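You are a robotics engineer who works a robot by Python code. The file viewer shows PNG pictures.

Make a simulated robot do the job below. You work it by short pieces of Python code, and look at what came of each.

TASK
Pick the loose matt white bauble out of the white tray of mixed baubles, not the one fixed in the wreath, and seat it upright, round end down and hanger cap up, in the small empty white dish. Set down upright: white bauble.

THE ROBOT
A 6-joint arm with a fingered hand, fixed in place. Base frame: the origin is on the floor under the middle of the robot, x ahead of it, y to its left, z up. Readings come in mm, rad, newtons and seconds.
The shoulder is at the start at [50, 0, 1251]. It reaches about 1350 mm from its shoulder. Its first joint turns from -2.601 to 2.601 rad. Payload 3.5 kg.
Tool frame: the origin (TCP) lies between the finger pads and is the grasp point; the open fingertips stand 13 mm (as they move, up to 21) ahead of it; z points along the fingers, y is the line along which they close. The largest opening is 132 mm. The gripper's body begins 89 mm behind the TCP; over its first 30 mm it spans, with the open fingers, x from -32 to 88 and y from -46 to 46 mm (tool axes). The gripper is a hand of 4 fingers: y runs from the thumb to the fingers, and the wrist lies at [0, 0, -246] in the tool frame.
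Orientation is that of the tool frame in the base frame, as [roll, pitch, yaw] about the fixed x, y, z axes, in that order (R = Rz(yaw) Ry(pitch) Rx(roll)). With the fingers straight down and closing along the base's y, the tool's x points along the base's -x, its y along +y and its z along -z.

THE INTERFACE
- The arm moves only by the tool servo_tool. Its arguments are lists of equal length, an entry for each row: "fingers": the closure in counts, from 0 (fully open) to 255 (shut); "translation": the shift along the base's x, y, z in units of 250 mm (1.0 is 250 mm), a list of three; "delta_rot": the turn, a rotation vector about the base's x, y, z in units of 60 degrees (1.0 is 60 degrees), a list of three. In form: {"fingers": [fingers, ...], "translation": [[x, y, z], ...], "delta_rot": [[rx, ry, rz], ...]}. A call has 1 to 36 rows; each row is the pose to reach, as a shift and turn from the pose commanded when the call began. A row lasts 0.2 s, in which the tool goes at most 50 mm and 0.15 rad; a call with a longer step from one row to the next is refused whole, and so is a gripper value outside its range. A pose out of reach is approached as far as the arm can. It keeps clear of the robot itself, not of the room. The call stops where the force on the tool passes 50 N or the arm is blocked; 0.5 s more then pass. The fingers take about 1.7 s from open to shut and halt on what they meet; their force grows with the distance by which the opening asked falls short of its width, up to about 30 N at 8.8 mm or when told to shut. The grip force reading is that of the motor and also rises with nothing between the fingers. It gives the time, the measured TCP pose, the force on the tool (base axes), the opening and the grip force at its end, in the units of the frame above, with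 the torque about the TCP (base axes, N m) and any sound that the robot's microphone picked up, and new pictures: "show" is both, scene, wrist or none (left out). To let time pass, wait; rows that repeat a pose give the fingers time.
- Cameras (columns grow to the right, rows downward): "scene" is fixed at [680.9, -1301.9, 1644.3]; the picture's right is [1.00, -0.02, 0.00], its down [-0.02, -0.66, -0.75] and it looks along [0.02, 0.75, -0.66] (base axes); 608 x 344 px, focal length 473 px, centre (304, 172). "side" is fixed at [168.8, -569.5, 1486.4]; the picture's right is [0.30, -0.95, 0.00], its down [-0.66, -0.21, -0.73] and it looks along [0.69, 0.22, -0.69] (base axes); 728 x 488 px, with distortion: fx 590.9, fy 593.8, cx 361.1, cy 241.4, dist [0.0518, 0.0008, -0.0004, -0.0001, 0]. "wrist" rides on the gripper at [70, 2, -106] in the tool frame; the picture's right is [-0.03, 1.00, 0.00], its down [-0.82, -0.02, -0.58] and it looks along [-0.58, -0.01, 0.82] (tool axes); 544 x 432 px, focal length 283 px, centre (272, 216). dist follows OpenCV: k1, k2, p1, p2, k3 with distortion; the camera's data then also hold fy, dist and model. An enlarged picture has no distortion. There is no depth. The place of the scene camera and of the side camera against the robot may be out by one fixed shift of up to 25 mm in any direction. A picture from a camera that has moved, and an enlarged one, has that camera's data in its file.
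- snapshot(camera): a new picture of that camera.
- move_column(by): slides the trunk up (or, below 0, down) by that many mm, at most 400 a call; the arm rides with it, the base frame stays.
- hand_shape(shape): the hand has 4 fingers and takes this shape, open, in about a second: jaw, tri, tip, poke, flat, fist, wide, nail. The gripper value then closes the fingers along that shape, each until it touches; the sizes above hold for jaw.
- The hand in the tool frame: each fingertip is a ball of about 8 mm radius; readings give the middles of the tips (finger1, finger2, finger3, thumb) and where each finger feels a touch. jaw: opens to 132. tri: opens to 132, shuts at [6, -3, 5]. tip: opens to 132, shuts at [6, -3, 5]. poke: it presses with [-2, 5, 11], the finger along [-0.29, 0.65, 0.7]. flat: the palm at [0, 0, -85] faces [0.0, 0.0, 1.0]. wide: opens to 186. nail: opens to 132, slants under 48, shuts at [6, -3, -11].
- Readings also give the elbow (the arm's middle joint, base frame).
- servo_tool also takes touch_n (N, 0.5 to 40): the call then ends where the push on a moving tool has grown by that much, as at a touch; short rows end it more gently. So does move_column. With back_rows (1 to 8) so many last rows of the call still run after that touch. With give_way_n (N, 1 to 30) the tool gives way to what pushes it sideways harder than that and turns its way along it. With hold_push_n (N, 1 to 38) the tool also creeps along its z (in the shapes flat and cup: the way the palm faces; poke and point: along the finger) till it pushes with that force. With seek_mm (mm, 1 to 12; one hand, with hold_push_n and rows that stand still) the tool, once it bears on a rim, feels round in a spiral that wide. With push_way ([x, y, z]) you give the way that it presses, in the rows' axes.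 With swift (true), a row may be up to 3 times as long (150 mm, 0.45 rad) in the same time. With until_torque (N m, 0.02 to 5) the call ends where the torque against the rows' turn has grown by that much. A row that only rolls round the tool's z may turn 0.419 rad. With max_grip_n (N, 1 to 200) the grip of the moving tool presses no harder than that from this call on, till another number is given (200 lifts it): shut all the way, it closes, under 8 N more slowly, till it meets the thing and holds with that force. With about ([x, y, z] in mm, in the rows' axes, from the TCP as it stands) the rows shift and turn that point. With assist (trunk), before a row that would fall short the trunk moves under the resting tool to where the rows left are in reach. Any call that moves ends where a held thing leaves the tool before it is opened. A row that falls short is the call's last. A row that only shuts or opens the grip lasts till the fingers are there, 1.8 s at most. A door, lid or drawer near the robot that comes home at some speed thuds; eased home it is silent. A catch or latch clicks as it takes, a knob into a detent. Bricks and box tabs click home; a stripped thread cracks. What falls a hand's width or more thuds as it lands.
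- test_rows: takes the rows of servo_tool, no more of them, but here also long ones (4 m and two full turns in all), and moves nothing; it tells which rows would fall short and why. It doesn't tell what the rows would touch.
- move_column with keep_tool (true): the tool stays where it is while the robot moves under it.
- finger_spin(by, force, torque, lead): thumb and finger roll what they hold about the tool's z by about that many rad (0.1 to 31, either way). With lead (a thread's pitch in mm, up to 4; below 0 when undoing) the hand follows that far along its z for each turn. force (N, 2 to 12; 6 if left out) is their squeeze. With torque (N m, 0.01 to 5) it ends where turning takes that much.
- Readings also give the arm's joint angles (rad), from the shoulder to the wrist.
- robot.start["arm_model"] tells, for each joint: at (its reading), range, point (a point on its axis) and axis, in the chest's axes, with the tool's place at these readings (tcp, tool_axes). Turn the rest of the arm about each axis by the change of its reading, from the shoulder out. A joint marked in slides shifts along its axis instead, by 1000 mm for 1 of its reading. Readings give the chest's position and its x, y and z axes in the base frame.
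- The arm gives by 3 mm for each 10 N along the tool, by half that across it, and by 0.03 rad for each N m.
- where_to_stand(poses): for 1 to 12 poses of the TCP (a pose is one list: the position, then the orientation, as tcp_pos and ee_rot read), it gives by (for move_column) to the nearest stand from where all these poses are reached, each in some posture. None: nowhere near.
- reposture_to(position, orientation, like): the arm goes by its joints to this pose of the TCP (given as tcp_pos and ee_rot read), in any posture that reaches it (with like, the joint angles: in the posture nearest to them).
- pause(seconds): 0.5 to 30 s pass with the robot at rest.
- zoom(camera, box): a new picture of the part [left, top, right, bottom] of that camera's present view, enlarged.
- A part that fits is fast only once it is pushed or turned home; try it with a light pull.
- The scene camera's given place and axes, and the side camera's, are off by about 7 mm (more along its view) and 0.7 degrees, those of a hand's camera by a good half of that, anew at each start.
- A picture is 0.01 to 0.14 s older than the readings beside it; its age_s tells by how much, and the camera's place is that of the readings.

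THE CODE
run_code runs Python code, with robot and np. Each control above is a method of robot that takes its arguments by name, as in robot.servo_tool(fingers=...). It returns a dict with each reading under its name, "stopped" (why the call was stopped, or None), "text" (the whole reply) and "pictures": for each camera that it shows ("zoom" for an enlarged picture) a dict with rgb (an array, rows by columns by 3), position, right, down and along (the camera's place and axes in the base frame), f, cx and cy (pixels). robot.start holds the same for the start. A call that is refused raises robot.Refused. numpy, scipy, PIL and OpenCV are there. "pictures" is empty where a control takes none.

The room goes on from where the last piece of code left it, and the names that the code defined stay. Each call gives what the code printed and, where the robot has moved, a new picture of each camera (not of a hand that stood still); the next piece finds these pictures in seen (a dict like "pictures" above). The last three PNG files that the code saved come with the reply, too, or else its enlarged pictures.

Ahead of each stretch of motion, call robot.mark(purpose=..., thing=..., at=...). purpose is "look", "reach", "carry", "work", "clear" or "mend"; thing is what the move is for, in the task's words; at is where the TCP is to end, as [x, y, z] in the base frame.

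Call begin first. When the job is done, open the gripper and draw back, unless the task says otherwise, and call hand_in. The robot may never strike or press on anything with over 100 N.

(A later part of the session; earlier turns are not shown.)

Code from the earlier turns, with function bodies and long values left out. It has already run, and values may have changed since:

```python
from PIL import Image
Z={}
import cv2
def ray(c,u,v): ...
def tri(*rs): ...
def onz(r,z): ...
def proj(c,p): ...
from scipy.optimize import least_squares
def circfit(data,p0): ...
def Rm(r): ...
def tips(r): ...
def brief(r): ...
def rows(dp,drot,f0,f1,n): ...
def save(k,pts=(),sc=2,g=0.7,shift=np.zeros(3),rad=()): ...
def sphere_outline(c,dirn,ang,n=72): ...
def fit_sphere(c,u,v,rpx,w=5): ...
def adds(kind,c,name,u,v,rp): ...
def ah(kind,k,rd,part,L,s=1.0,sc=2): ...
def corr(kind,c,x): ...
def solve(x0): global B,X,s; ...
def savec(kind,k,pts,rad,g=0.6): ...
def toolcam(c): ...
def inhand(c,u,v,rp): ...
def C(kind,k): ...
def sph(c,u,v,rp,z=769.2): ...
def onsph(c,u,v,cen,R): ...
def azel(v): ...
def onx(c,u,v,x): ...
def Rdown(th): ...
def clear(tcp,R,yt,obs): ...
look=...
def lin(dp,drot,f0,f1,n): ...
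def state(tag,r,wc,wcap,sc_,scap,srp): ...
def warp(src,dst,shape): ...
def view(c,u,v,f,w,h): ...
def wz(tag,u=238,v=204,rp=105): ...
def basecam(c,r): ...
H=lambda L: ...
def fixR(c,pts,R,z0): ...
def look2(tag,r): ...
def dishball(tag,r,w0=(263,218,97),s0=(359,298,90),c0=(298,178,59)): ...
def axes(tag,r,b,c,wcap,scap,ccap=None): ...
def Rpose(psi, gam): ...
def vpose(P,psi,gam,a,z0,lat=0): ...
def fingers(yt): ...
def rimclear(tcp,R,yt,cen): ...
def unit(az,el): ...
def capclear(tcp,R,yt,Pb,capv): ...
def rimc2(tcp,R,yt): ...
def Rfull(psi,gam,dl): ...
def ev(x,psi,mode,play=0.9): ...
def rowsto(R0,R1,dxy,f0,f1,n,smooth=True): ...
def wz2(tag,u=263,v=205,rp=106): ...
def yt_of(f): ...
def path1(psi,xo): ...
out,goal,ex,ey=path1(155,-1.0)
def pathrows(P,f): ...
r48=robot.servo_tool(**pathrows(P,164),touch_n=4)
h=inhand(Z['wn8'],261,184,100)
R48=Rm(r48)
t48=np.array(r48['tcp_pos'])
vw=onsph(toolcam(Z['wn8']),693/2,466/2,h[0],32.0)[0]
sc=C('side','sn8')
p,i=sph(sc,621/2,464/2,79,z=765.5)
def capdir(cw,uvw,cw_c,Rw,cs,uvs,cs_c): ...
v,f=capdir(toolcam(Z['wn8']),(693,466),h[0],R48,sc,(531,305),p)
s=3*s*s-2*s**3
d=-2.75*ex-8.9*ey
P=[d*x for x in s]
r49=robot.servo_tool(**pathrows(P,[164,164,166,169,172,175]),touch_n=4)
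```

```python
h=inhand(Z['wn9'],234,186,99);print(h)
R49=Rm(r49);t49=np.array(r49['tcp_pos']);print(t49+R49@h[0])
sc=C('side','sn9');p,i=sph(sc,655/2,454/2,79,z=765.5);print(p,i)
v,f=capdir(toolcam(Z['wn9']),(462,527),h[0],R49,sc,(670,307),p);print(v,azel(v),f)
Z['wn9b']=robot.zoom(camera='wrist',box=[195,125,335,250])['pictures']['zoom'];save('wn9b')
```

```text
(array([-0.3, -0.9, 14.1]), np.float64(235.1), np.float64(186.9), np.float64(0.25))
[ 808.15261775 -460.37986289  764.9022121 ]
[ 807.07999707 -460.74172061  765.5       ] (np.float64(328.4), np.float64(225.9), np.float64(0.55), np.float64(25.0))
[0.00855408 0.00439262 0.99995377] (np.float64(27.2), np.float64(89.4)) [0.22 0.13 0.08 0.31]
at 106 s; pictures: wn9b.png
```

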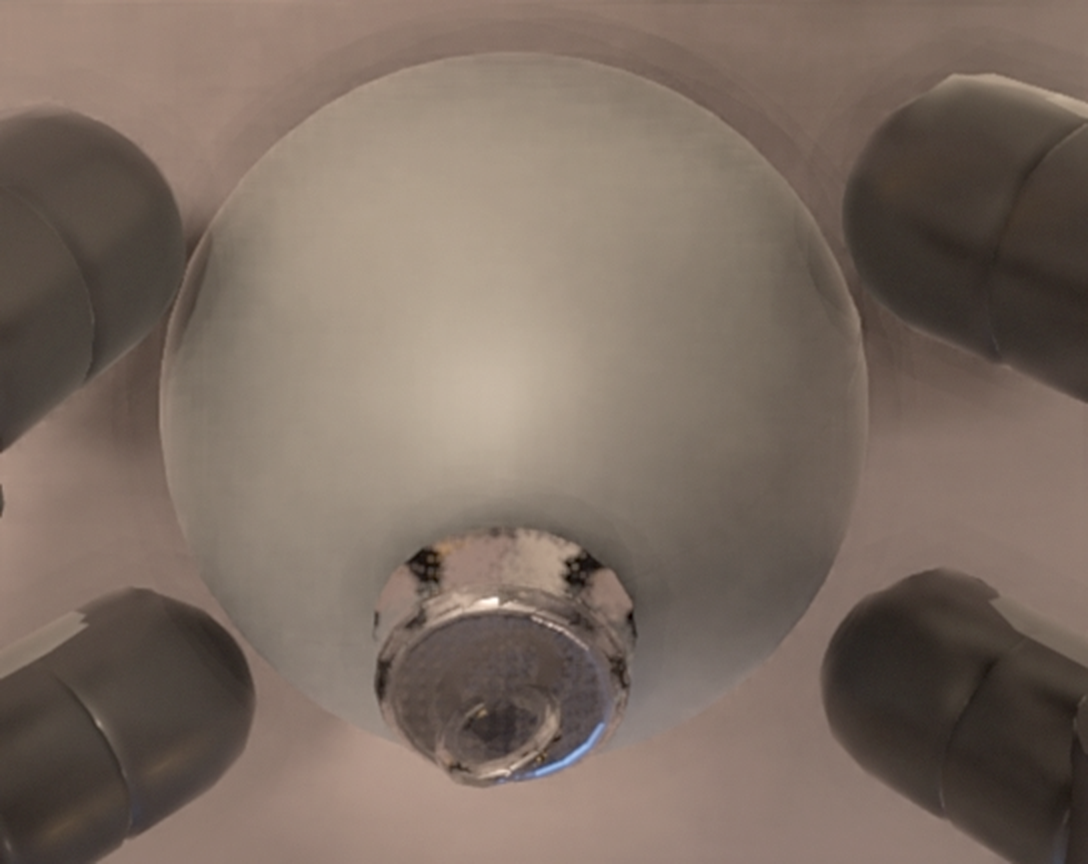

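```python
robot.mark(purpose='reach',thing='loose matt white bauble',at=[808.1,-460.3,777.4])
r50=robot.move_column(by=-1.4);print(r50['tcp_pos'])
d=-0.3*ex-1.0*ey
r51=robot.servo_tool(**pathrows([d*.6,d,d,d,d,d],[177,180,184,188,192,192]));print(r51['text'])
look('n10',r51,sbox=[365,240,475,335],cbox=[305,175,395,240],wbox=[140,90,420,310]);print(inhand(Z['wn10'],238,188,100))
```

```text
[807.9, -458.9, 777.3]
time_s: 108.0
tcp_pos: [808.9, -459.3, 776.8]
ee_rot: [-3.141, 0.005, 2.706]
force: [0.4, 0.2, 3.1]
mean force: [0.04, -0.24, 1.13]
ft_torque: [0.0, -0.02, 0.02]
grip_width: 33.9
finger_force: 4.9
shape: jaw
fingertips: [[18.2, 22.1, 4.0], [-18.0, 22.0, 4.6], [-17.8, -23.5, 3.8], [18.9, -23.1, 4.6]]
touch: [[14.9, 18.1, 6.2], [-15.8, 17.9, 6.4], [-14.9, -19.1, 6.0], [16.3, -19.2, 5.7]]
joint angles: [0.545, 0.0, 0.202, 0.202, -0.002, -1.567, -1.679]
elbow: [720.4, -406.4, 1022.9]
joints allow a turn about the tool's z of: [4.538, -1.222]
trunk travel left (down, up): [-689.0, 281.0]
chest position: [-0.2, -0.8, 1023.6]
chest axes: [[1.0, 0.0, 0.0002], [0.0, 1.0, -0.0001], [-0.0002, 0.0001, 1.0]]
(array([ 0.6, -0.3, 13.2]), np.float64(237.3), np.float64(185.7), np.float64(0.26))
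at 108 s; pictures: scene, wrist, side, wn10.png, sn10.png, cn10.png
```

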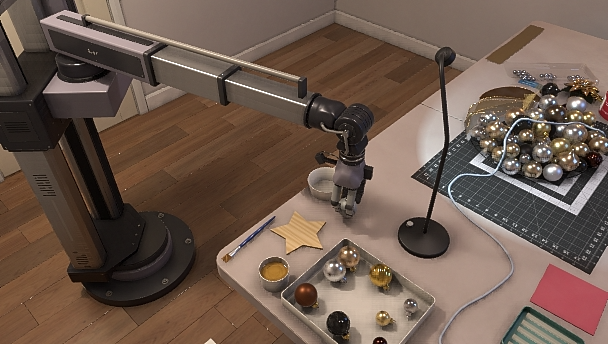

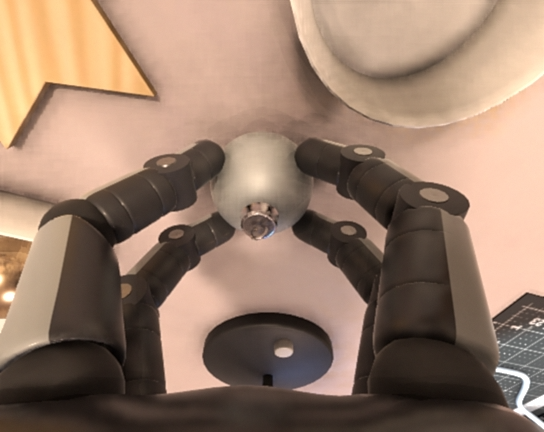

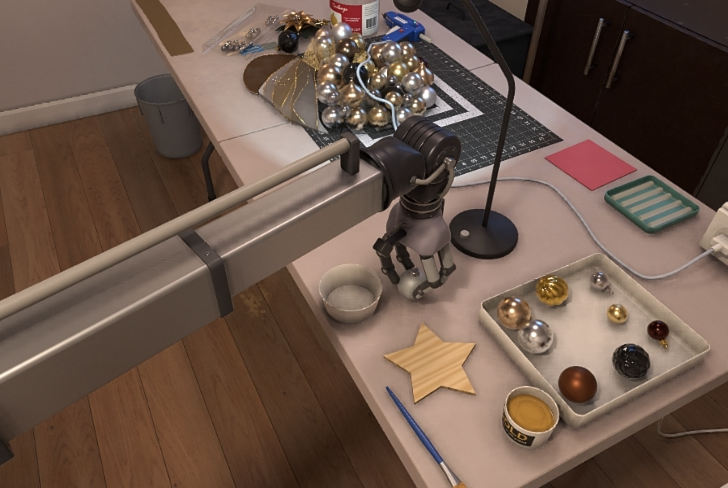

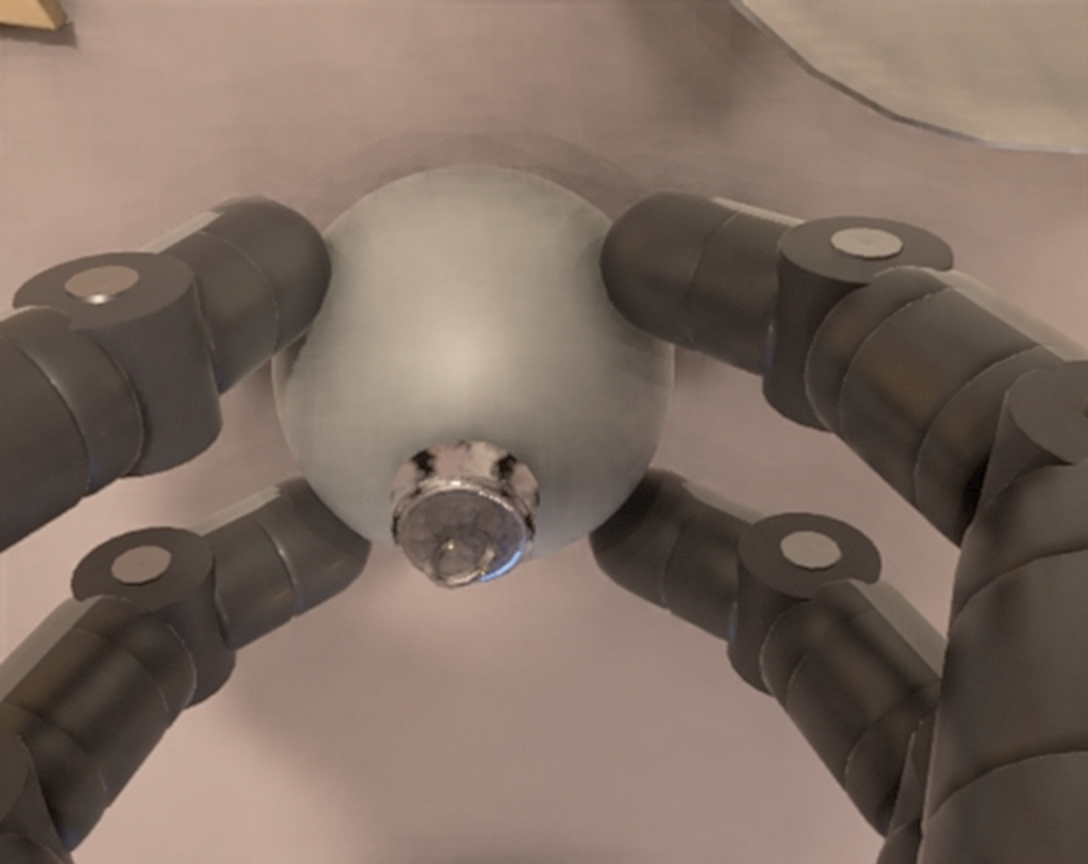

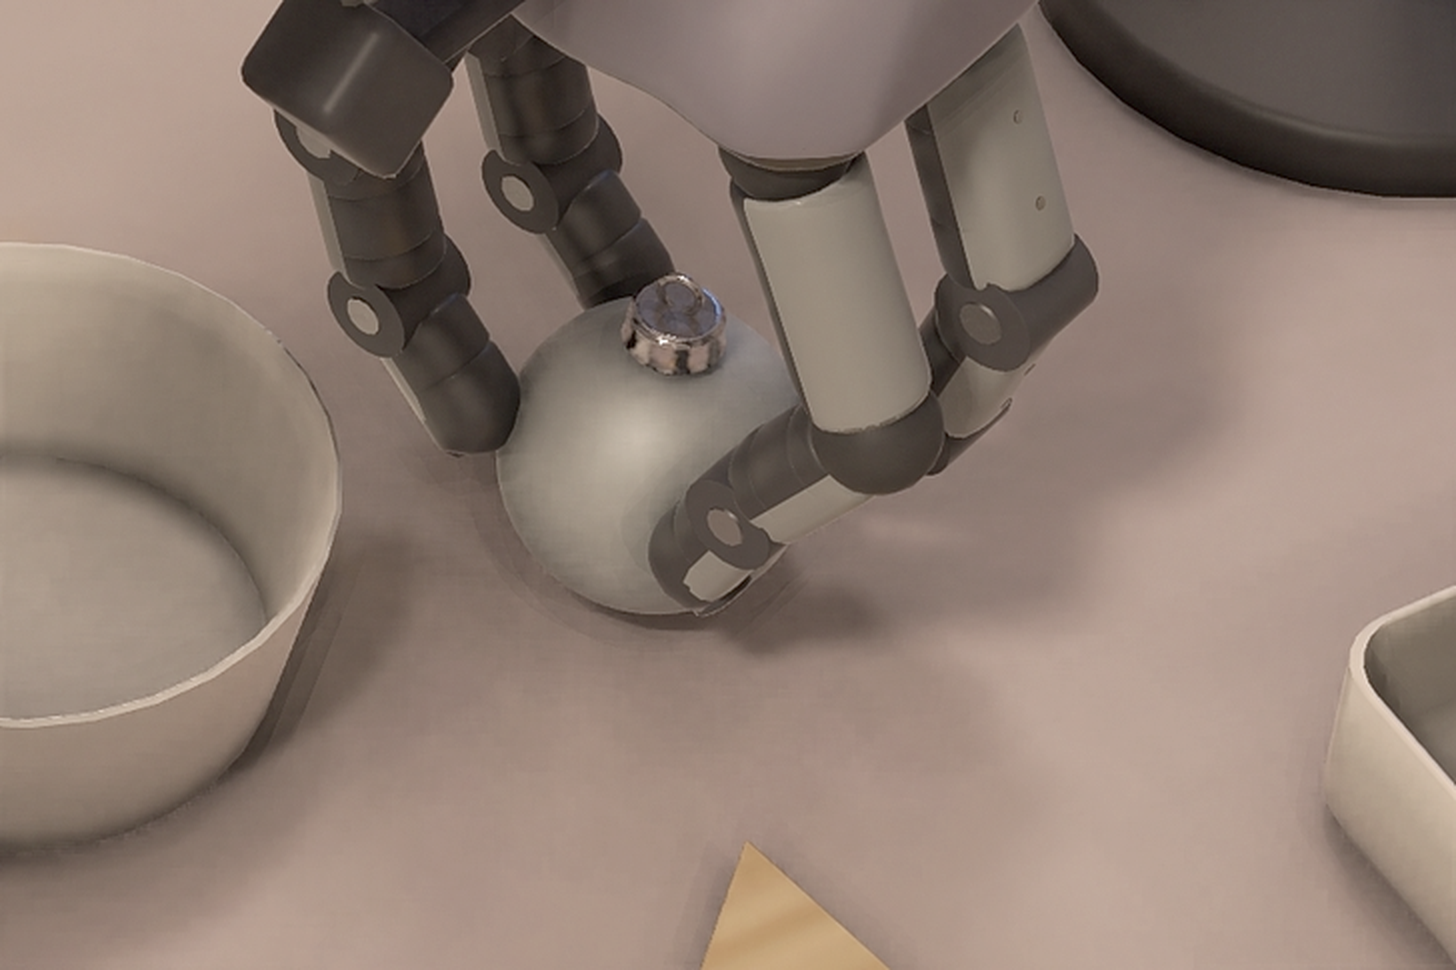

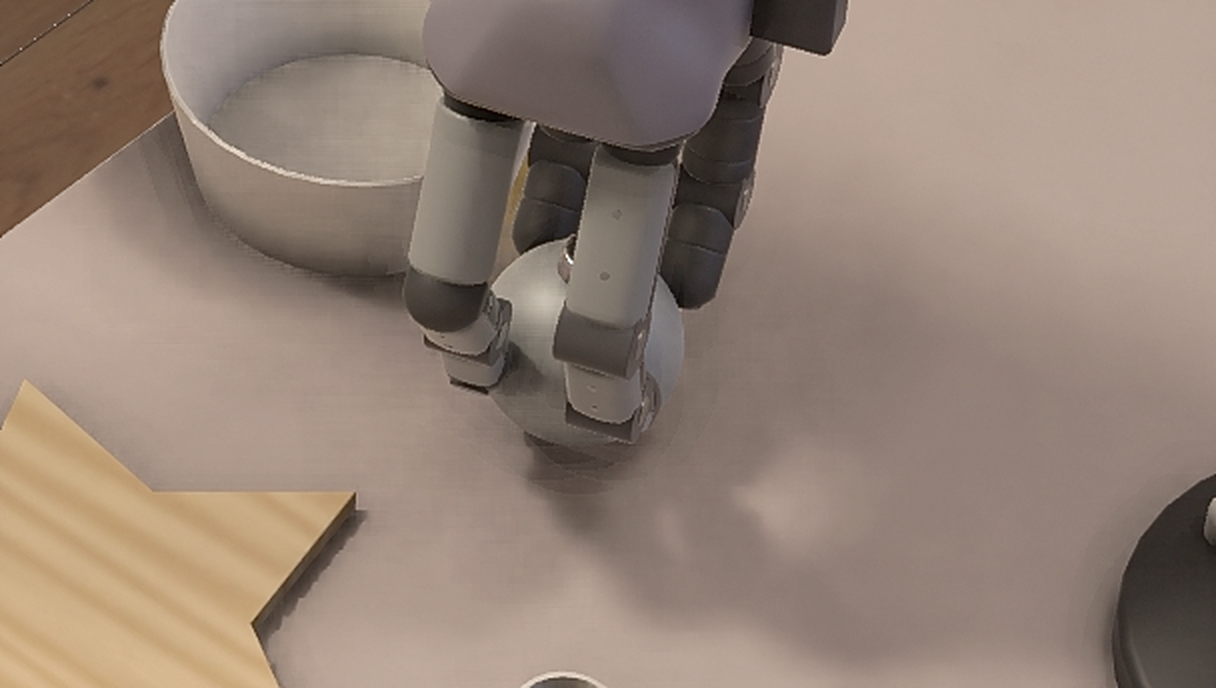

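```python
robot.mark(purpose='carry',thing='loose matt white bauble',at=[760,-370.7,781.5])
r52=robot.move_column(by=8,touch_n=12);print(r52['text'])
Z['wn11']=robot.zoom(camera='wrist',box=[140,90,420,310])['pictures']['zoom'];save('wn11');print(inhand(Z['wn11'],237,184,99))
```

```text
time_s: 109.6
tcp_pos: [810.1, -460.0, 786.9]
ee_rot: [-3.141, 0.005, 2.706]
force: [-0.1, -0.9, 0.3]
ft_torque: [-0.01, 0.0, 0.0]
grip_width: 31.5
finger_force: 0.1
shape: jaw
fingertips: [[18.0, 23.6, 5.7], [-17.8, 24.1, 6.0], [-18.3, -24.4, 6.7], [18.3, -24.0, 5.6]]
joint angles: [0.545, 0.0, 0.202, 0.202, -0.002, -1.567, -1.679]
elbow: [719.7, -408.5, 1032.5]
trunk travel left (down, up): [-697.0, 273.0]
chest position: [0.3, -1.0, 1031.6]
chest axes: [[1.0, 0.0, 0.0], [0.0, 1.0, 0.0], [0.0, 0.0, 1.0]]
stopped: the held thing left the tool; the commanded pose is now the measured one
(array([ 1.1, -0.7, 17.6]), np.float64(235.9), np.float64(175.8), np.float64(1.03))
at 110 s; pictures: scene, wrist, side, wn11.png
```

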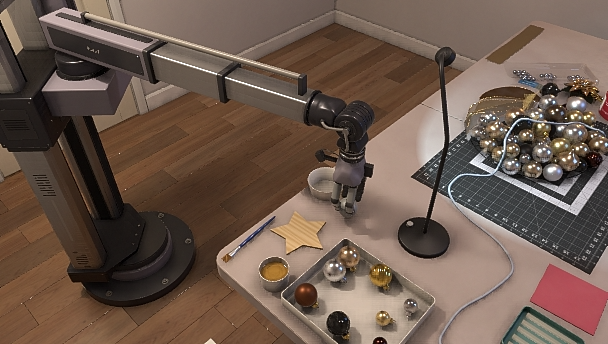

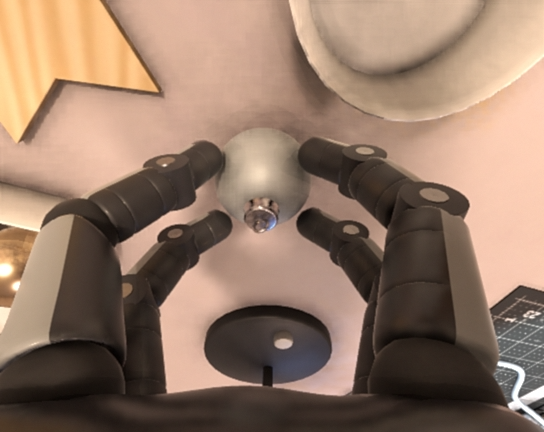

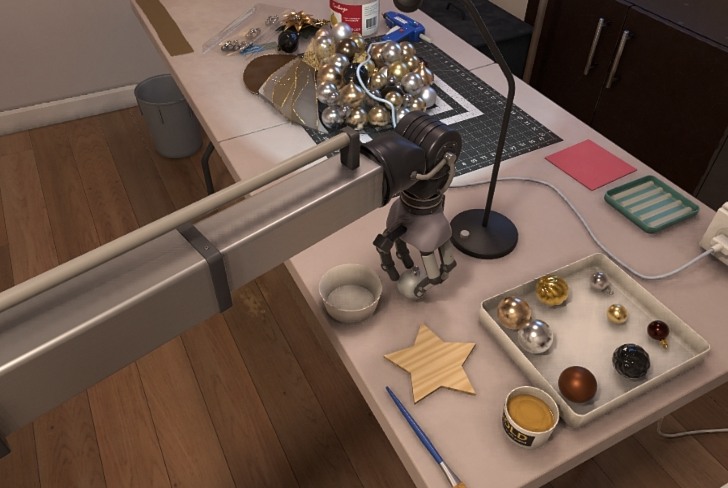

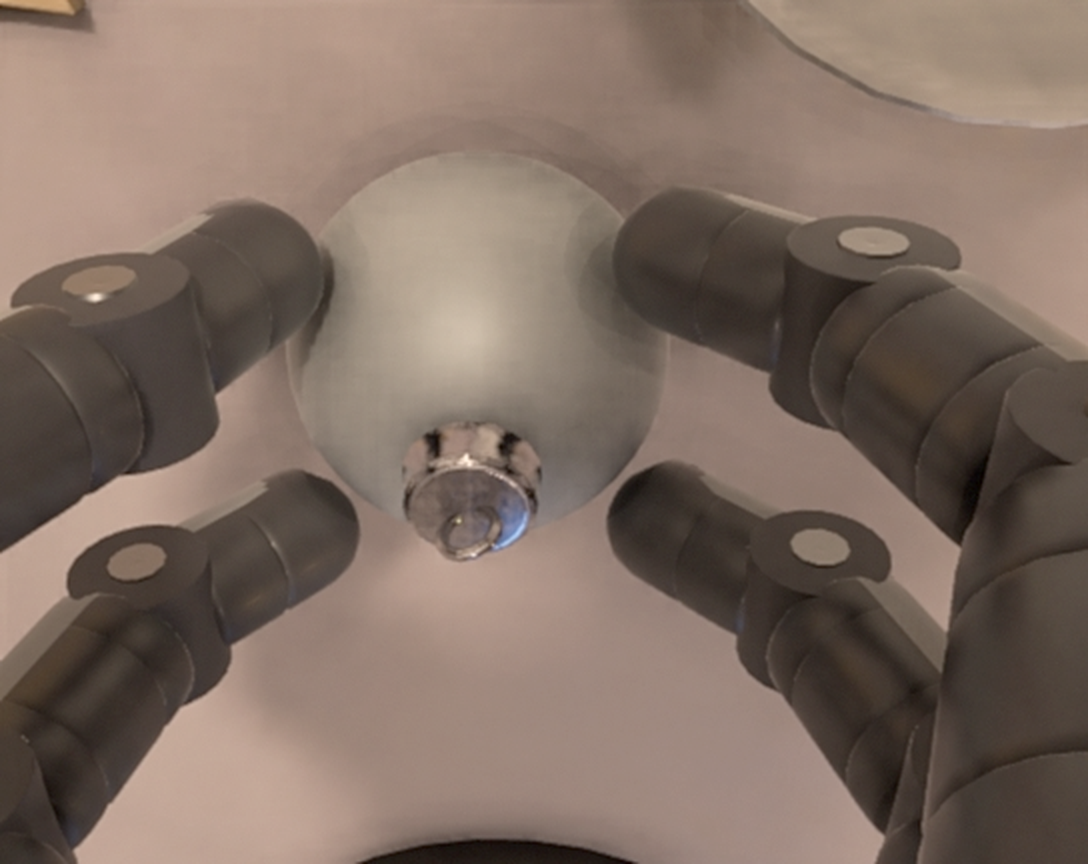

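```python
h=inhand(Z['wn11'],239,171,95);print(h)
R52=Rm(r52);t52=np.array(r52['tcp_pos']);print(t52+R52@h[0])
Z['sn11']=robot.zoom(camera='side',box=[385,255,445,305])['pictures']['zoom'];save('sn11')
Z['wn11b']=robot.zoom(camera='wrist',box=[215,170,305,250])['pictures']['zoom'];save('wn11b')
# cap profile from the earlier side view, where it was seen side-on
im=Image.open('sn4.png').crop((420,220,620,380)).resize((1200,960),Image.LANCZOS);im.save('capside.png')
```

```text
(array([-0.1,  0. , 20.7]), np.float64(239.2), np.float64(174.2), np.float64(0.36))
[ 810.27931923 -460.09698801  766.20076238]
at 110 s; pictures: sn11.png, wn11b.png, capside.png
```

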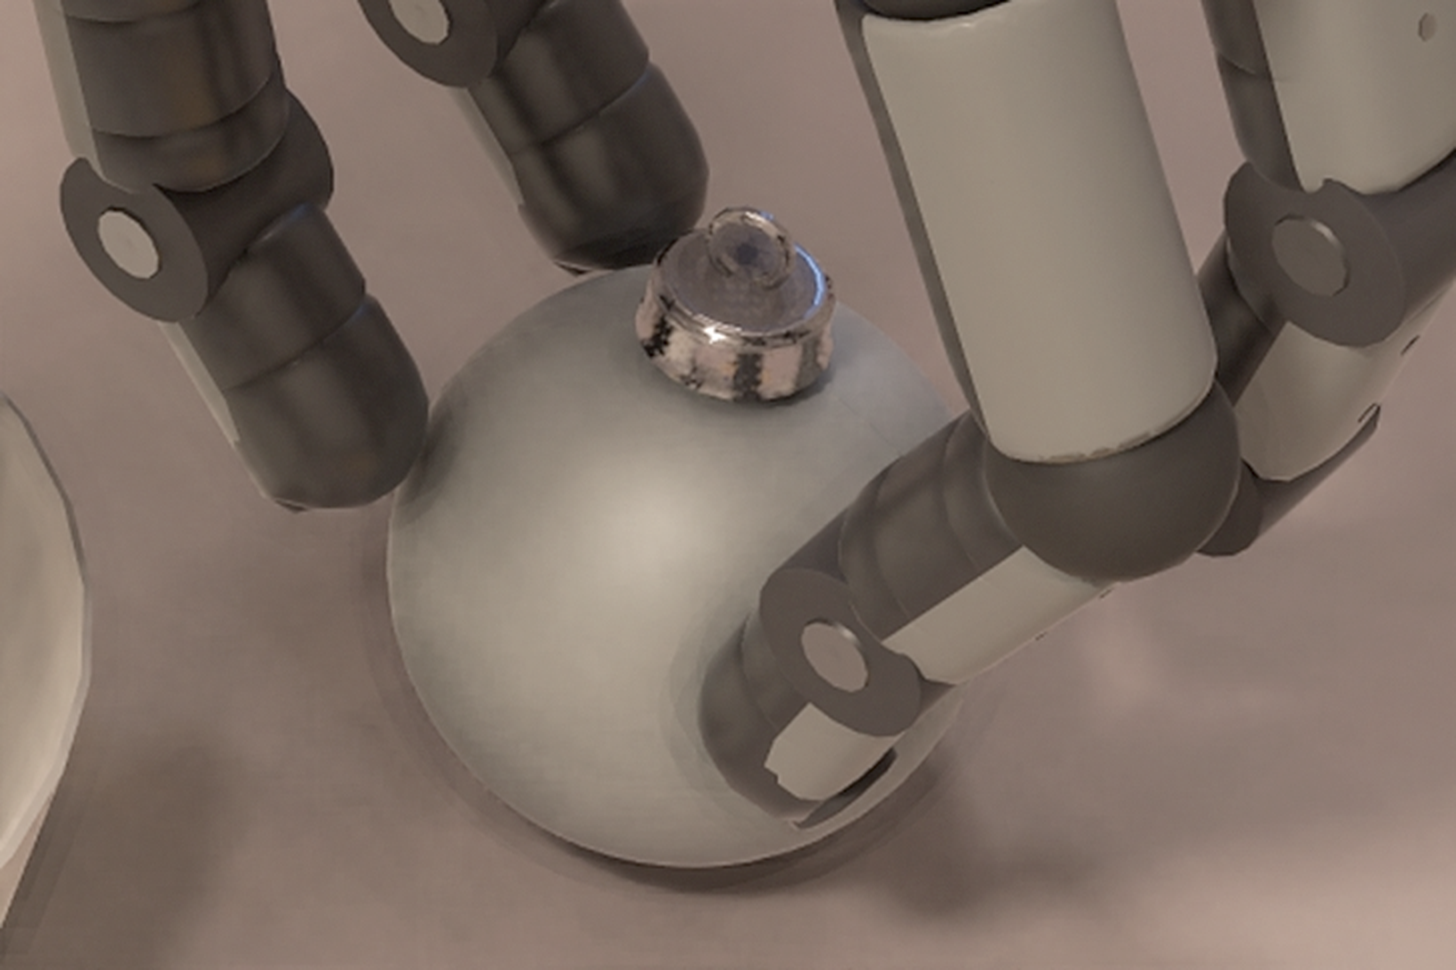

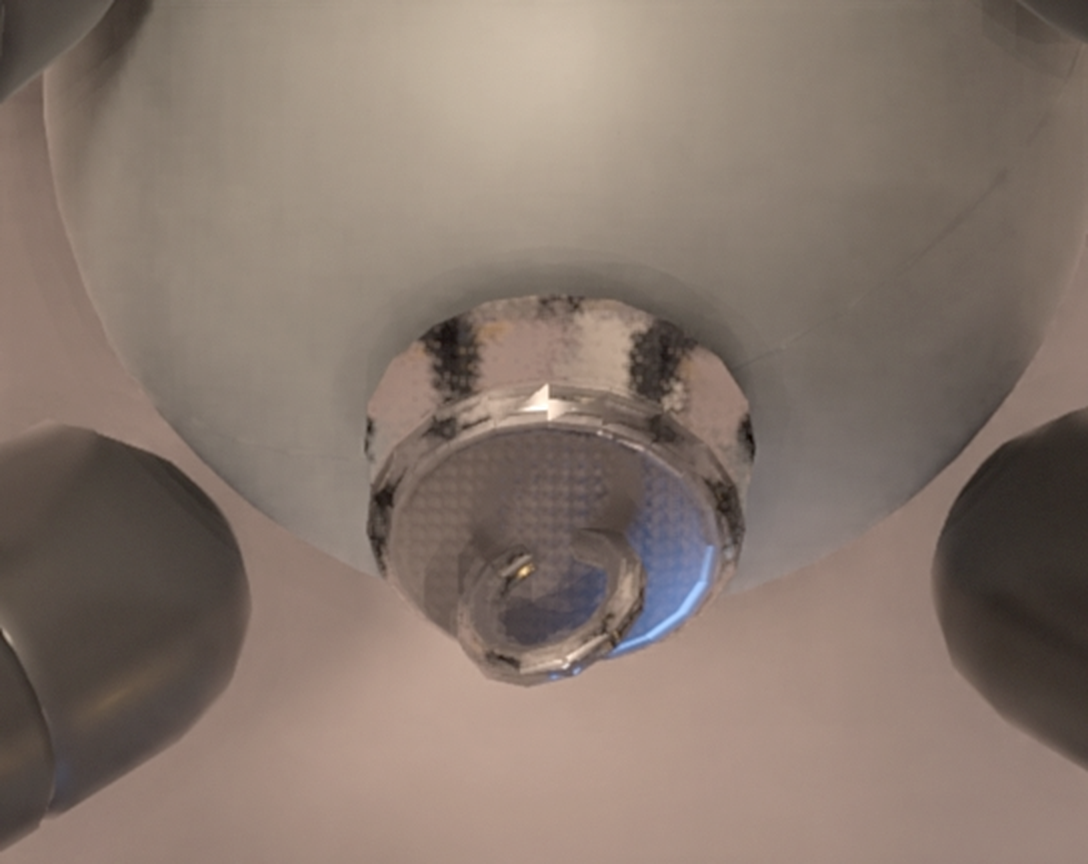

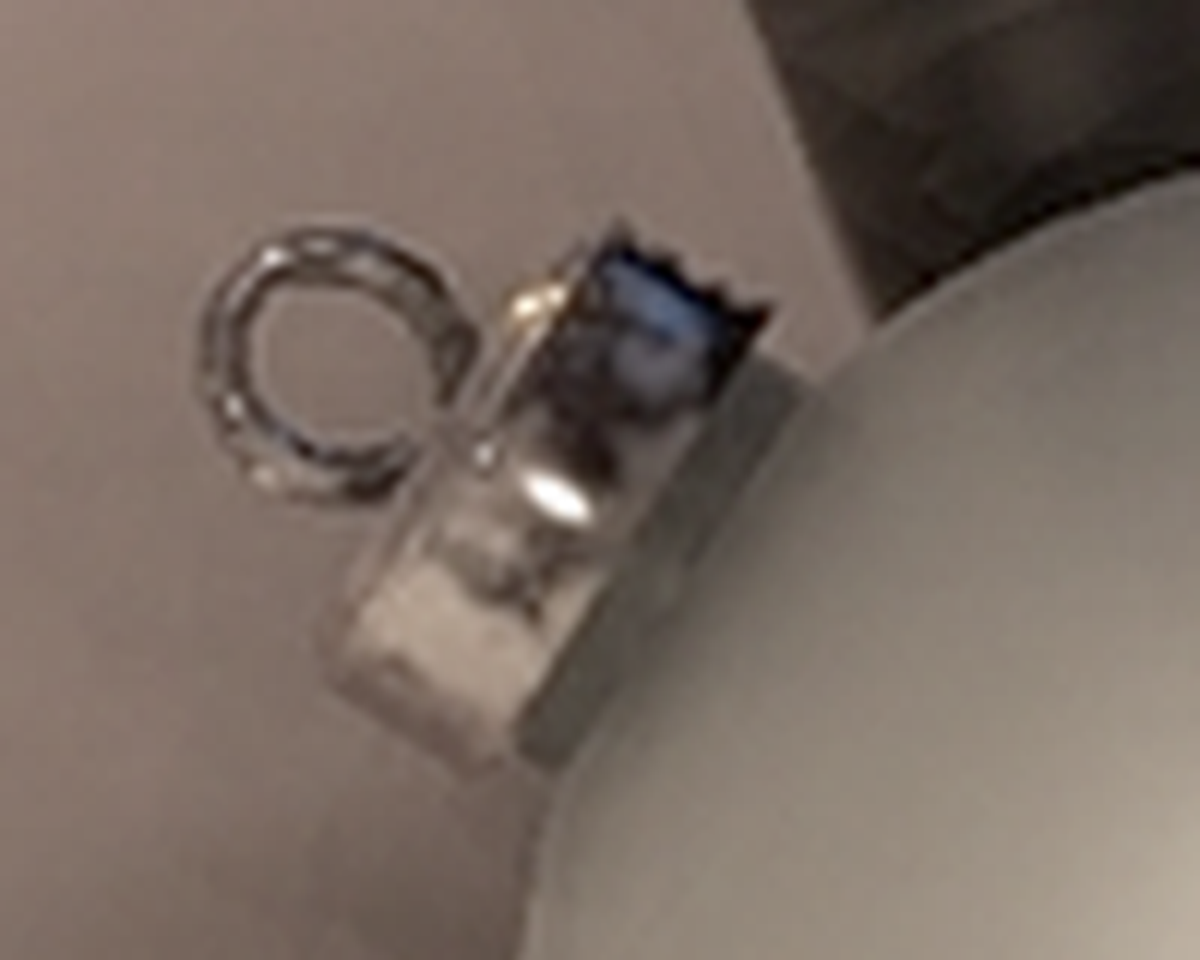

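```python
for gam in (22,25,28,32):
  for h_ in (7,8,9,10):
    R=Rpose(155,gam);g=np.radians(gam);bt=np.array([18.4+h_*np.sin(g),0,5.2+h_*np.cos(g)])
    yc=np.sqrt(32.9**2-h_**2)
    row=[]
    for oy in (0,-1.5):
        Pb_=np.array([0,0,768.0-779.6])+oy*R[:,1]
        row.append((rimc2(Pb_-R@bt,R,[yc-1.5,22,22,yc-1.5]).round(1).tolist(),rimc2(Pb_-R@bt,R,yc+1.5).round(1).tolist()))
    print(gam,h_,round(yc,1),row)
```

```text
22 7 32.1 [([0.2, 3.0, 3.0, 4.0], [-1.5, 1.2, 1.2, 1.6]), ([1.3, 3.5, 2.6, 2.6], [-0.4, 1.2, 1.2, 0.1])]
22 8 31.9 [([1.1, 3.9, 3.9, 4.5], [-0.7, 2.2, 2.2, 2.1]), ([2.2, 4.3, 3.5, 3.2], [0.5, 2.2, 2.2, 0.7])]
22 9 31.6 [([1.9, 4.8, 4.8, 5.2], [0.2, 3.2, 3.2, 2.7]), ([3.0, 5.2, 4.4, 3.8], [1.3, 3.2, 3.2, 1.2])]
22 10 31.3 [([2.8, 5.6, 5.6, 5.8], [1.0, 4.2, 4.2, 3.2]), ([3.8, 6.0, 5.3, 4.4], [2.1, 4.2, 4.2, 1.8])]
25 7 32.1 [([0.1, 4.9, 4.9, 3.9], [-1.6, 3.0, 3.0, 1.5]), ([1.1, 5.3, 4.4, 2.5], [-0.6, 3.0, 3.0, 0.1])]
25 8 31.9 [([0.9, 5.7, 5.7, 4.4], [-0.8, 4.0, 4.0, 2.0]), ([1.9, 6.1, 5.3, 3.1], [0.3, 4.0, 4.0, 0.6])]
25 9 31.6 [([1.8, 6.6, 6.6, 5.0], [0.1, 5.0, 5.0, 2.6]), ([2.8, 7.0, 6.2, 3.7], [1.1, 5.0, 5.0, 1.2])]
25 10 31.3 [([2.7, 7.5, 7.5, 5.7], [0.9, 6.0, 6.0, 3.2]), ([3.7, 7.9, 7.1, 4.3], [2.0, 6.0, 6.0, 1.8])]
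28 7 32.1 [([-0.1, 6.7, 6.7, 3.7], [-1.8, 4.7, 4.7, 1.3]), ([0.8, 7.1, 6.3, 2.3], [-0.8, 4.7, 4.7, -0.0])]
28 8 31.9 [([0.7, 7.6, 7.6, 4.3], [-1.0, 5.7, 5.7, 1.9]), ([1.7, 8.0, 7.2, 2.9], [0.1, 5.7, 5.7, 0.5])]
28 9 31.6 [([1.5, 8.4, 8.4, 4.9], [-0.1, 6.7, 6.7, 2.5]), ([2.6, 8.8, 8.1, 3.6], [1.0, 6.7, 6.7, 1.1])]
28 10 31.3 [([2.4, 9.3, 9.3, 5.6], [0.8, 7.7, 7.7, 3.1]), ([3.5, 9.7, 9.0, 4.2], [1.8, 7.7, 7.7, 1.7])]
32 7 32.1 [([-0.5, 9.1, 9.1, 3.4], [-2.0, 6.9, 6.9, 1.1]), ([0.0, 9.5, 8.7, 2.1], [-1.1, 7.0, 6.9, -0.2])]
32 8 31.9 [([0.4, 10.0, 10.0, 4.0], [-1.2, 7.9, 7.9, 1.7]), ([1.0, 10.4, 9.6, 2.7], [-0.2, 8.0, 7.9, 0.4])]
32 9 31.6 [([1.2, 10.9, 10.9, 4.7], [-0.4, 8.9, 8.9, 2.3]), ([2.0, 11.3, 10.5, 3.4], [0.7, 9.0, 8.9, 1.0])]
32 10 31.3 [([2.1, 11.8, 11.8, 5.4], [0.5, 9.9, 9.9, 3.0]), ([3.0, 12.2, 11.4, 4.1], [1.6, 10.0, 9.9, 1.6])]
at 110 s; pictures: none, as the robot has not moved
```

```python
robot.mark(purpose='reach',thing='loose matt white bauble',at=[826.0,-467.8,800.0])
r53=robot.move_column(by=14.6);print(r53['tcp_pos'],r53['chest position'])
r54=robot.servo_tool(**rows(np.r_[-18.5*ex,0],[0,0,0],192,192,4));print(r54['text'])
Z['wn12']=robot.zoom(camera='wrist',box=[160,60,380,235])['pictures']['zoom'];save('wn12')
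Z['sn12']=robot.zoom(camera='side',box=[385,245,455,305])['pictures']['zoom'];save('sn12')
Z['cn12']=robot.zoom(camera='scene',box=[320,180,380,225])['pictures']['zoom'];save('cn12')
print(2*proj(toolcam(Z['wn12']),np.array([18.4,0,35.3])))
```

```text
[808.4, -460.5, 800.9] [0.8, 0.5, 1047.6]
time_s: 111.5
tcp_pos: [825.2, -468.8, 798.6]
ee_rot: [-3.141, 0.005, 2.706]
force: [-0.1, -0.6, 0.3]
ft_torque: [-0.02, -0.04, 0.02]
grip_width: 31.6
finger_force: 0.1
shape: jaw
fingertips: [[18.0, 23.6, 5.7], [-17.8, 24.1, 6.0], [-18.3, -24.4, 6.7], [18.3, -24.0, 5.6]]
joint angles: [0.543, 0.0, 0.213, 0.213, -0.002, -1.567, -1.677]
elbow: [740.2, -415.7, 1047.5]
joints allow a turn about the tool's z of: [4.538, -1.222]
trunk travel left (down, up): [-711.0, 259.0]
chest position: [0.9, 0.5, 1047.1]
chest axes: [[1.0, 0.0, -0.0001], [0.0, 1.0, 0.0], [0.0001, 0.0, 1.0]]
[504.56421671 361.52972487]
at 112 s; pictures: scene, wrist, side, wn12.png, sn12.png, cn12.png
```

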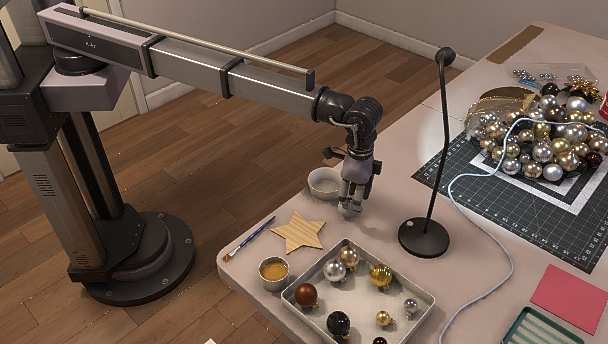

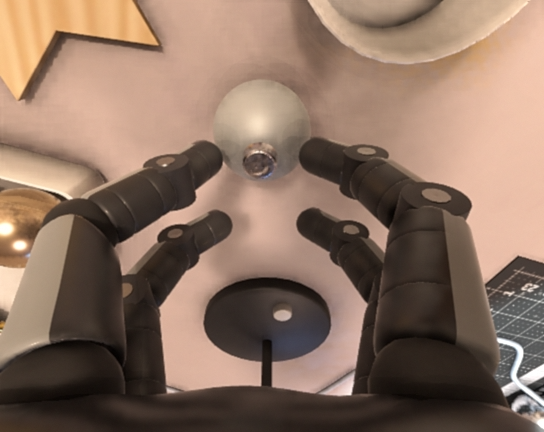

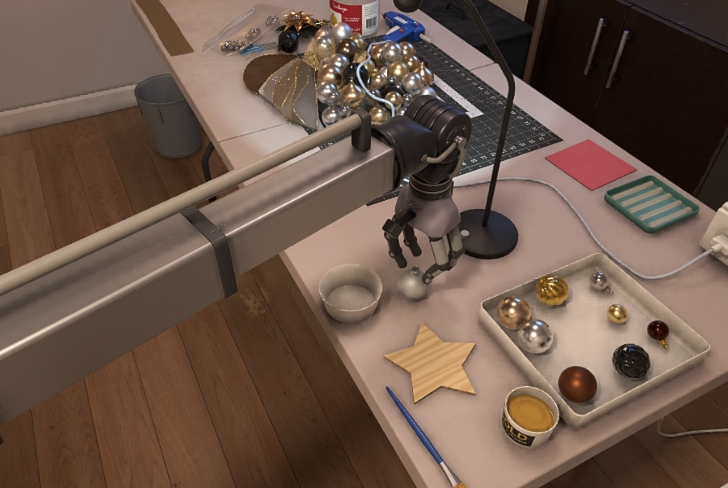

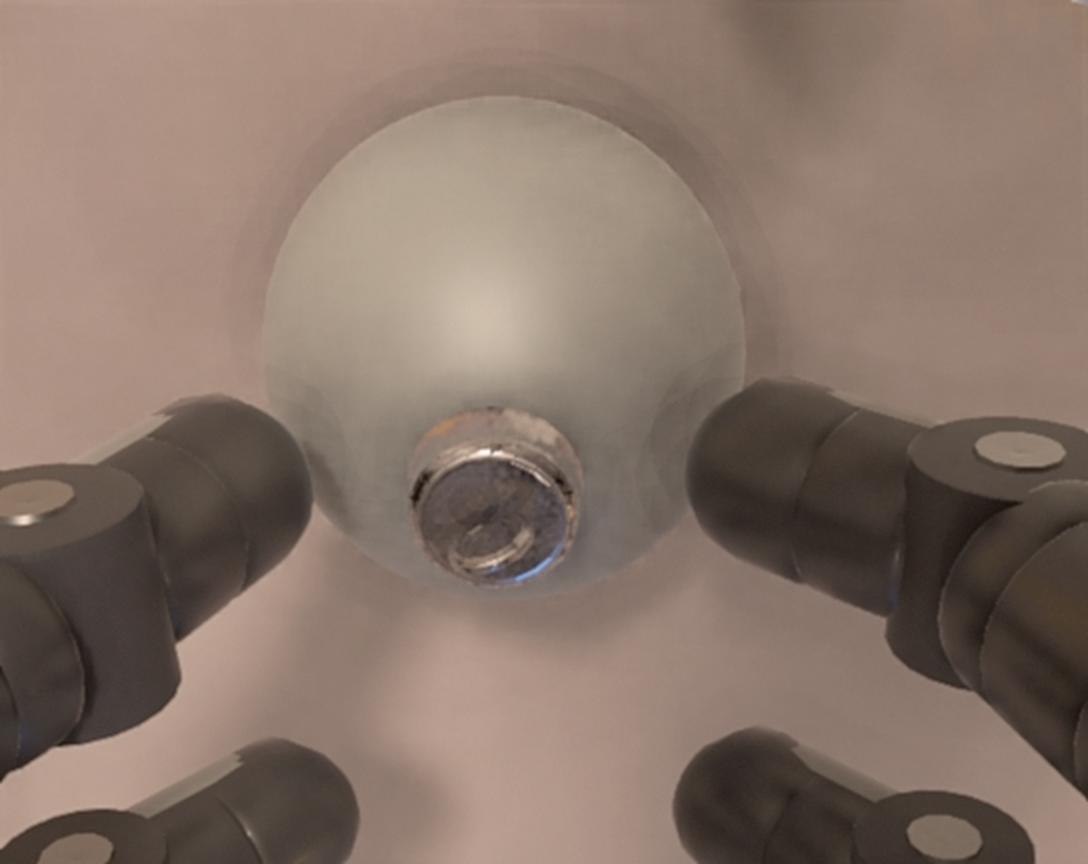

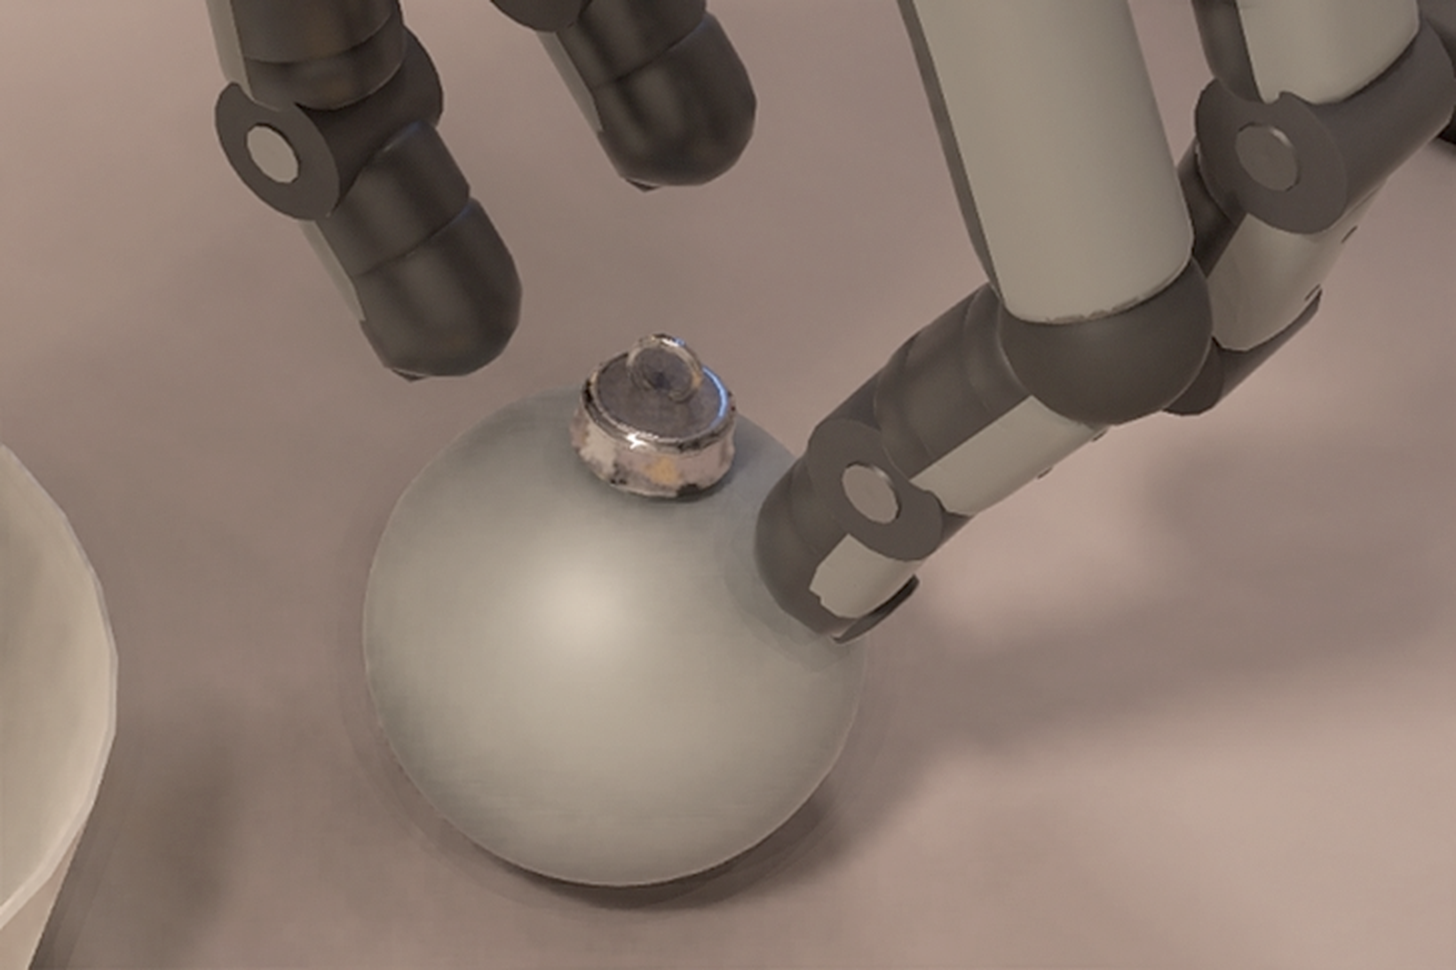

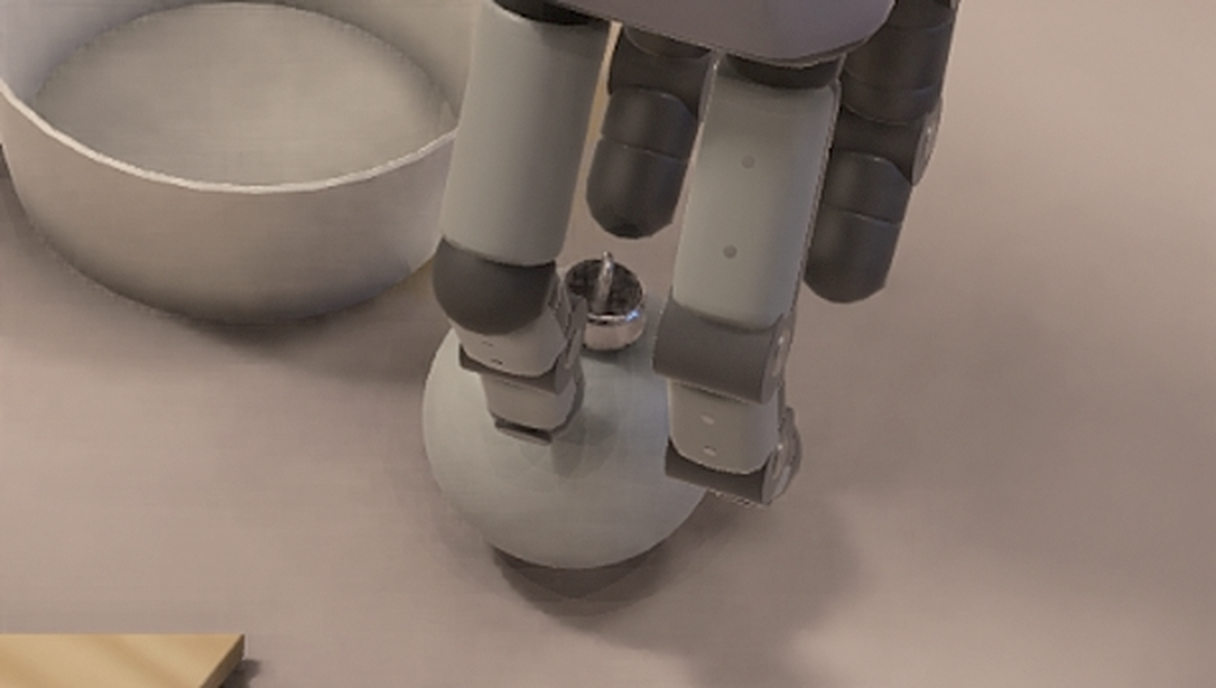

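```python
tc=toolcam(Z['wn12']);h=inhand(Z['wn12'],252,174,123);print(h)
R54=Rm(r54);t54=np.array(r54['tcp_pos'])
for nm,p_ in (('f1',[18,24,5.2]),('th',[18,-24,5.2]),('f2',[-18,24,5.2]),('f3',[-18,-24,5.2]),('captop',h[0]-[0,0,31.5]),('capbase',h[0]-[0,0,25.5])): print(nm,(2*proj(tc,np.array(p_,float))).round(0))
sc=C('side','sn12');p,i=sph(sc,617/2,633/2,126,z=765.5);print(p,i, t54+R54@h[0])
sh=p-(t54+R54@h[0])
for nm,p_ in (('f1',[18,24,5.2]),('th',[18,-24,5.2]),('f2',[-18,24,5.2]),('captop',h[0]-[0,0,31.5]),('capbase',h[0]-[0,0,25.5])): print(nm,(2*proj(sc,t54+R54@np.array(p_,float)+sh)).round(0))
im=np.array(Image.open('wn12.png'))
for p_ in ([18,24,5.2],[18,-24,5.2],[-18,24,5.2],[-18,-24,5.2]):
    p_=np.array(p_,float);u,v=2*proj(tc,p_);r_=2*tc['f']*8/((p_-tc['position'])@tc['along']);cv2.circle(im,(int(u),int(v)),int(r_),(0,255,0),1)
Image.fromarray(im).save('o1.png')
im=np.array(Image.open('sn12.png'))
for p_ in ([18,24,5.2],[18,-24,5.2],[-18,24,5.2],[-18,-24,5.2]):
    q=t54+R54@np.array(p_,float)+sh;u,v=2*proj(sc,q);r_=2*sc['f']*8/((q-sc['position'])@sc['along']);cv2.circle(im,(int(u),int(v)),int(r_),(0,255,0),1)
Image.fromarray(im).save('o2.png')
```

```text
(array([18.5,  0.1, 35.5]), np.float64(252.6), np.float64(180.0), np.float64(0.27))
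f1 [772. 476.]
th [222. 491.]
f2 [750. 807.]
f3 [280. 818.]
captop [497. 483.]
capbase [499. 456.]
[ 807.36065104 -460.73971641  765.5       ] (np.float64(307.6), np.float64(316.5), np.float64(0.27), np.float64(24.9)) [ 808.62197917 -460.99737161  763.0078911 ]
f1 [448. 300.]
th [836. 543.]
f2 [677. 110.]
captop [636. 413.]
capbase [632. 456.]
at 112 s; pictures: o1.png, o2.png
```

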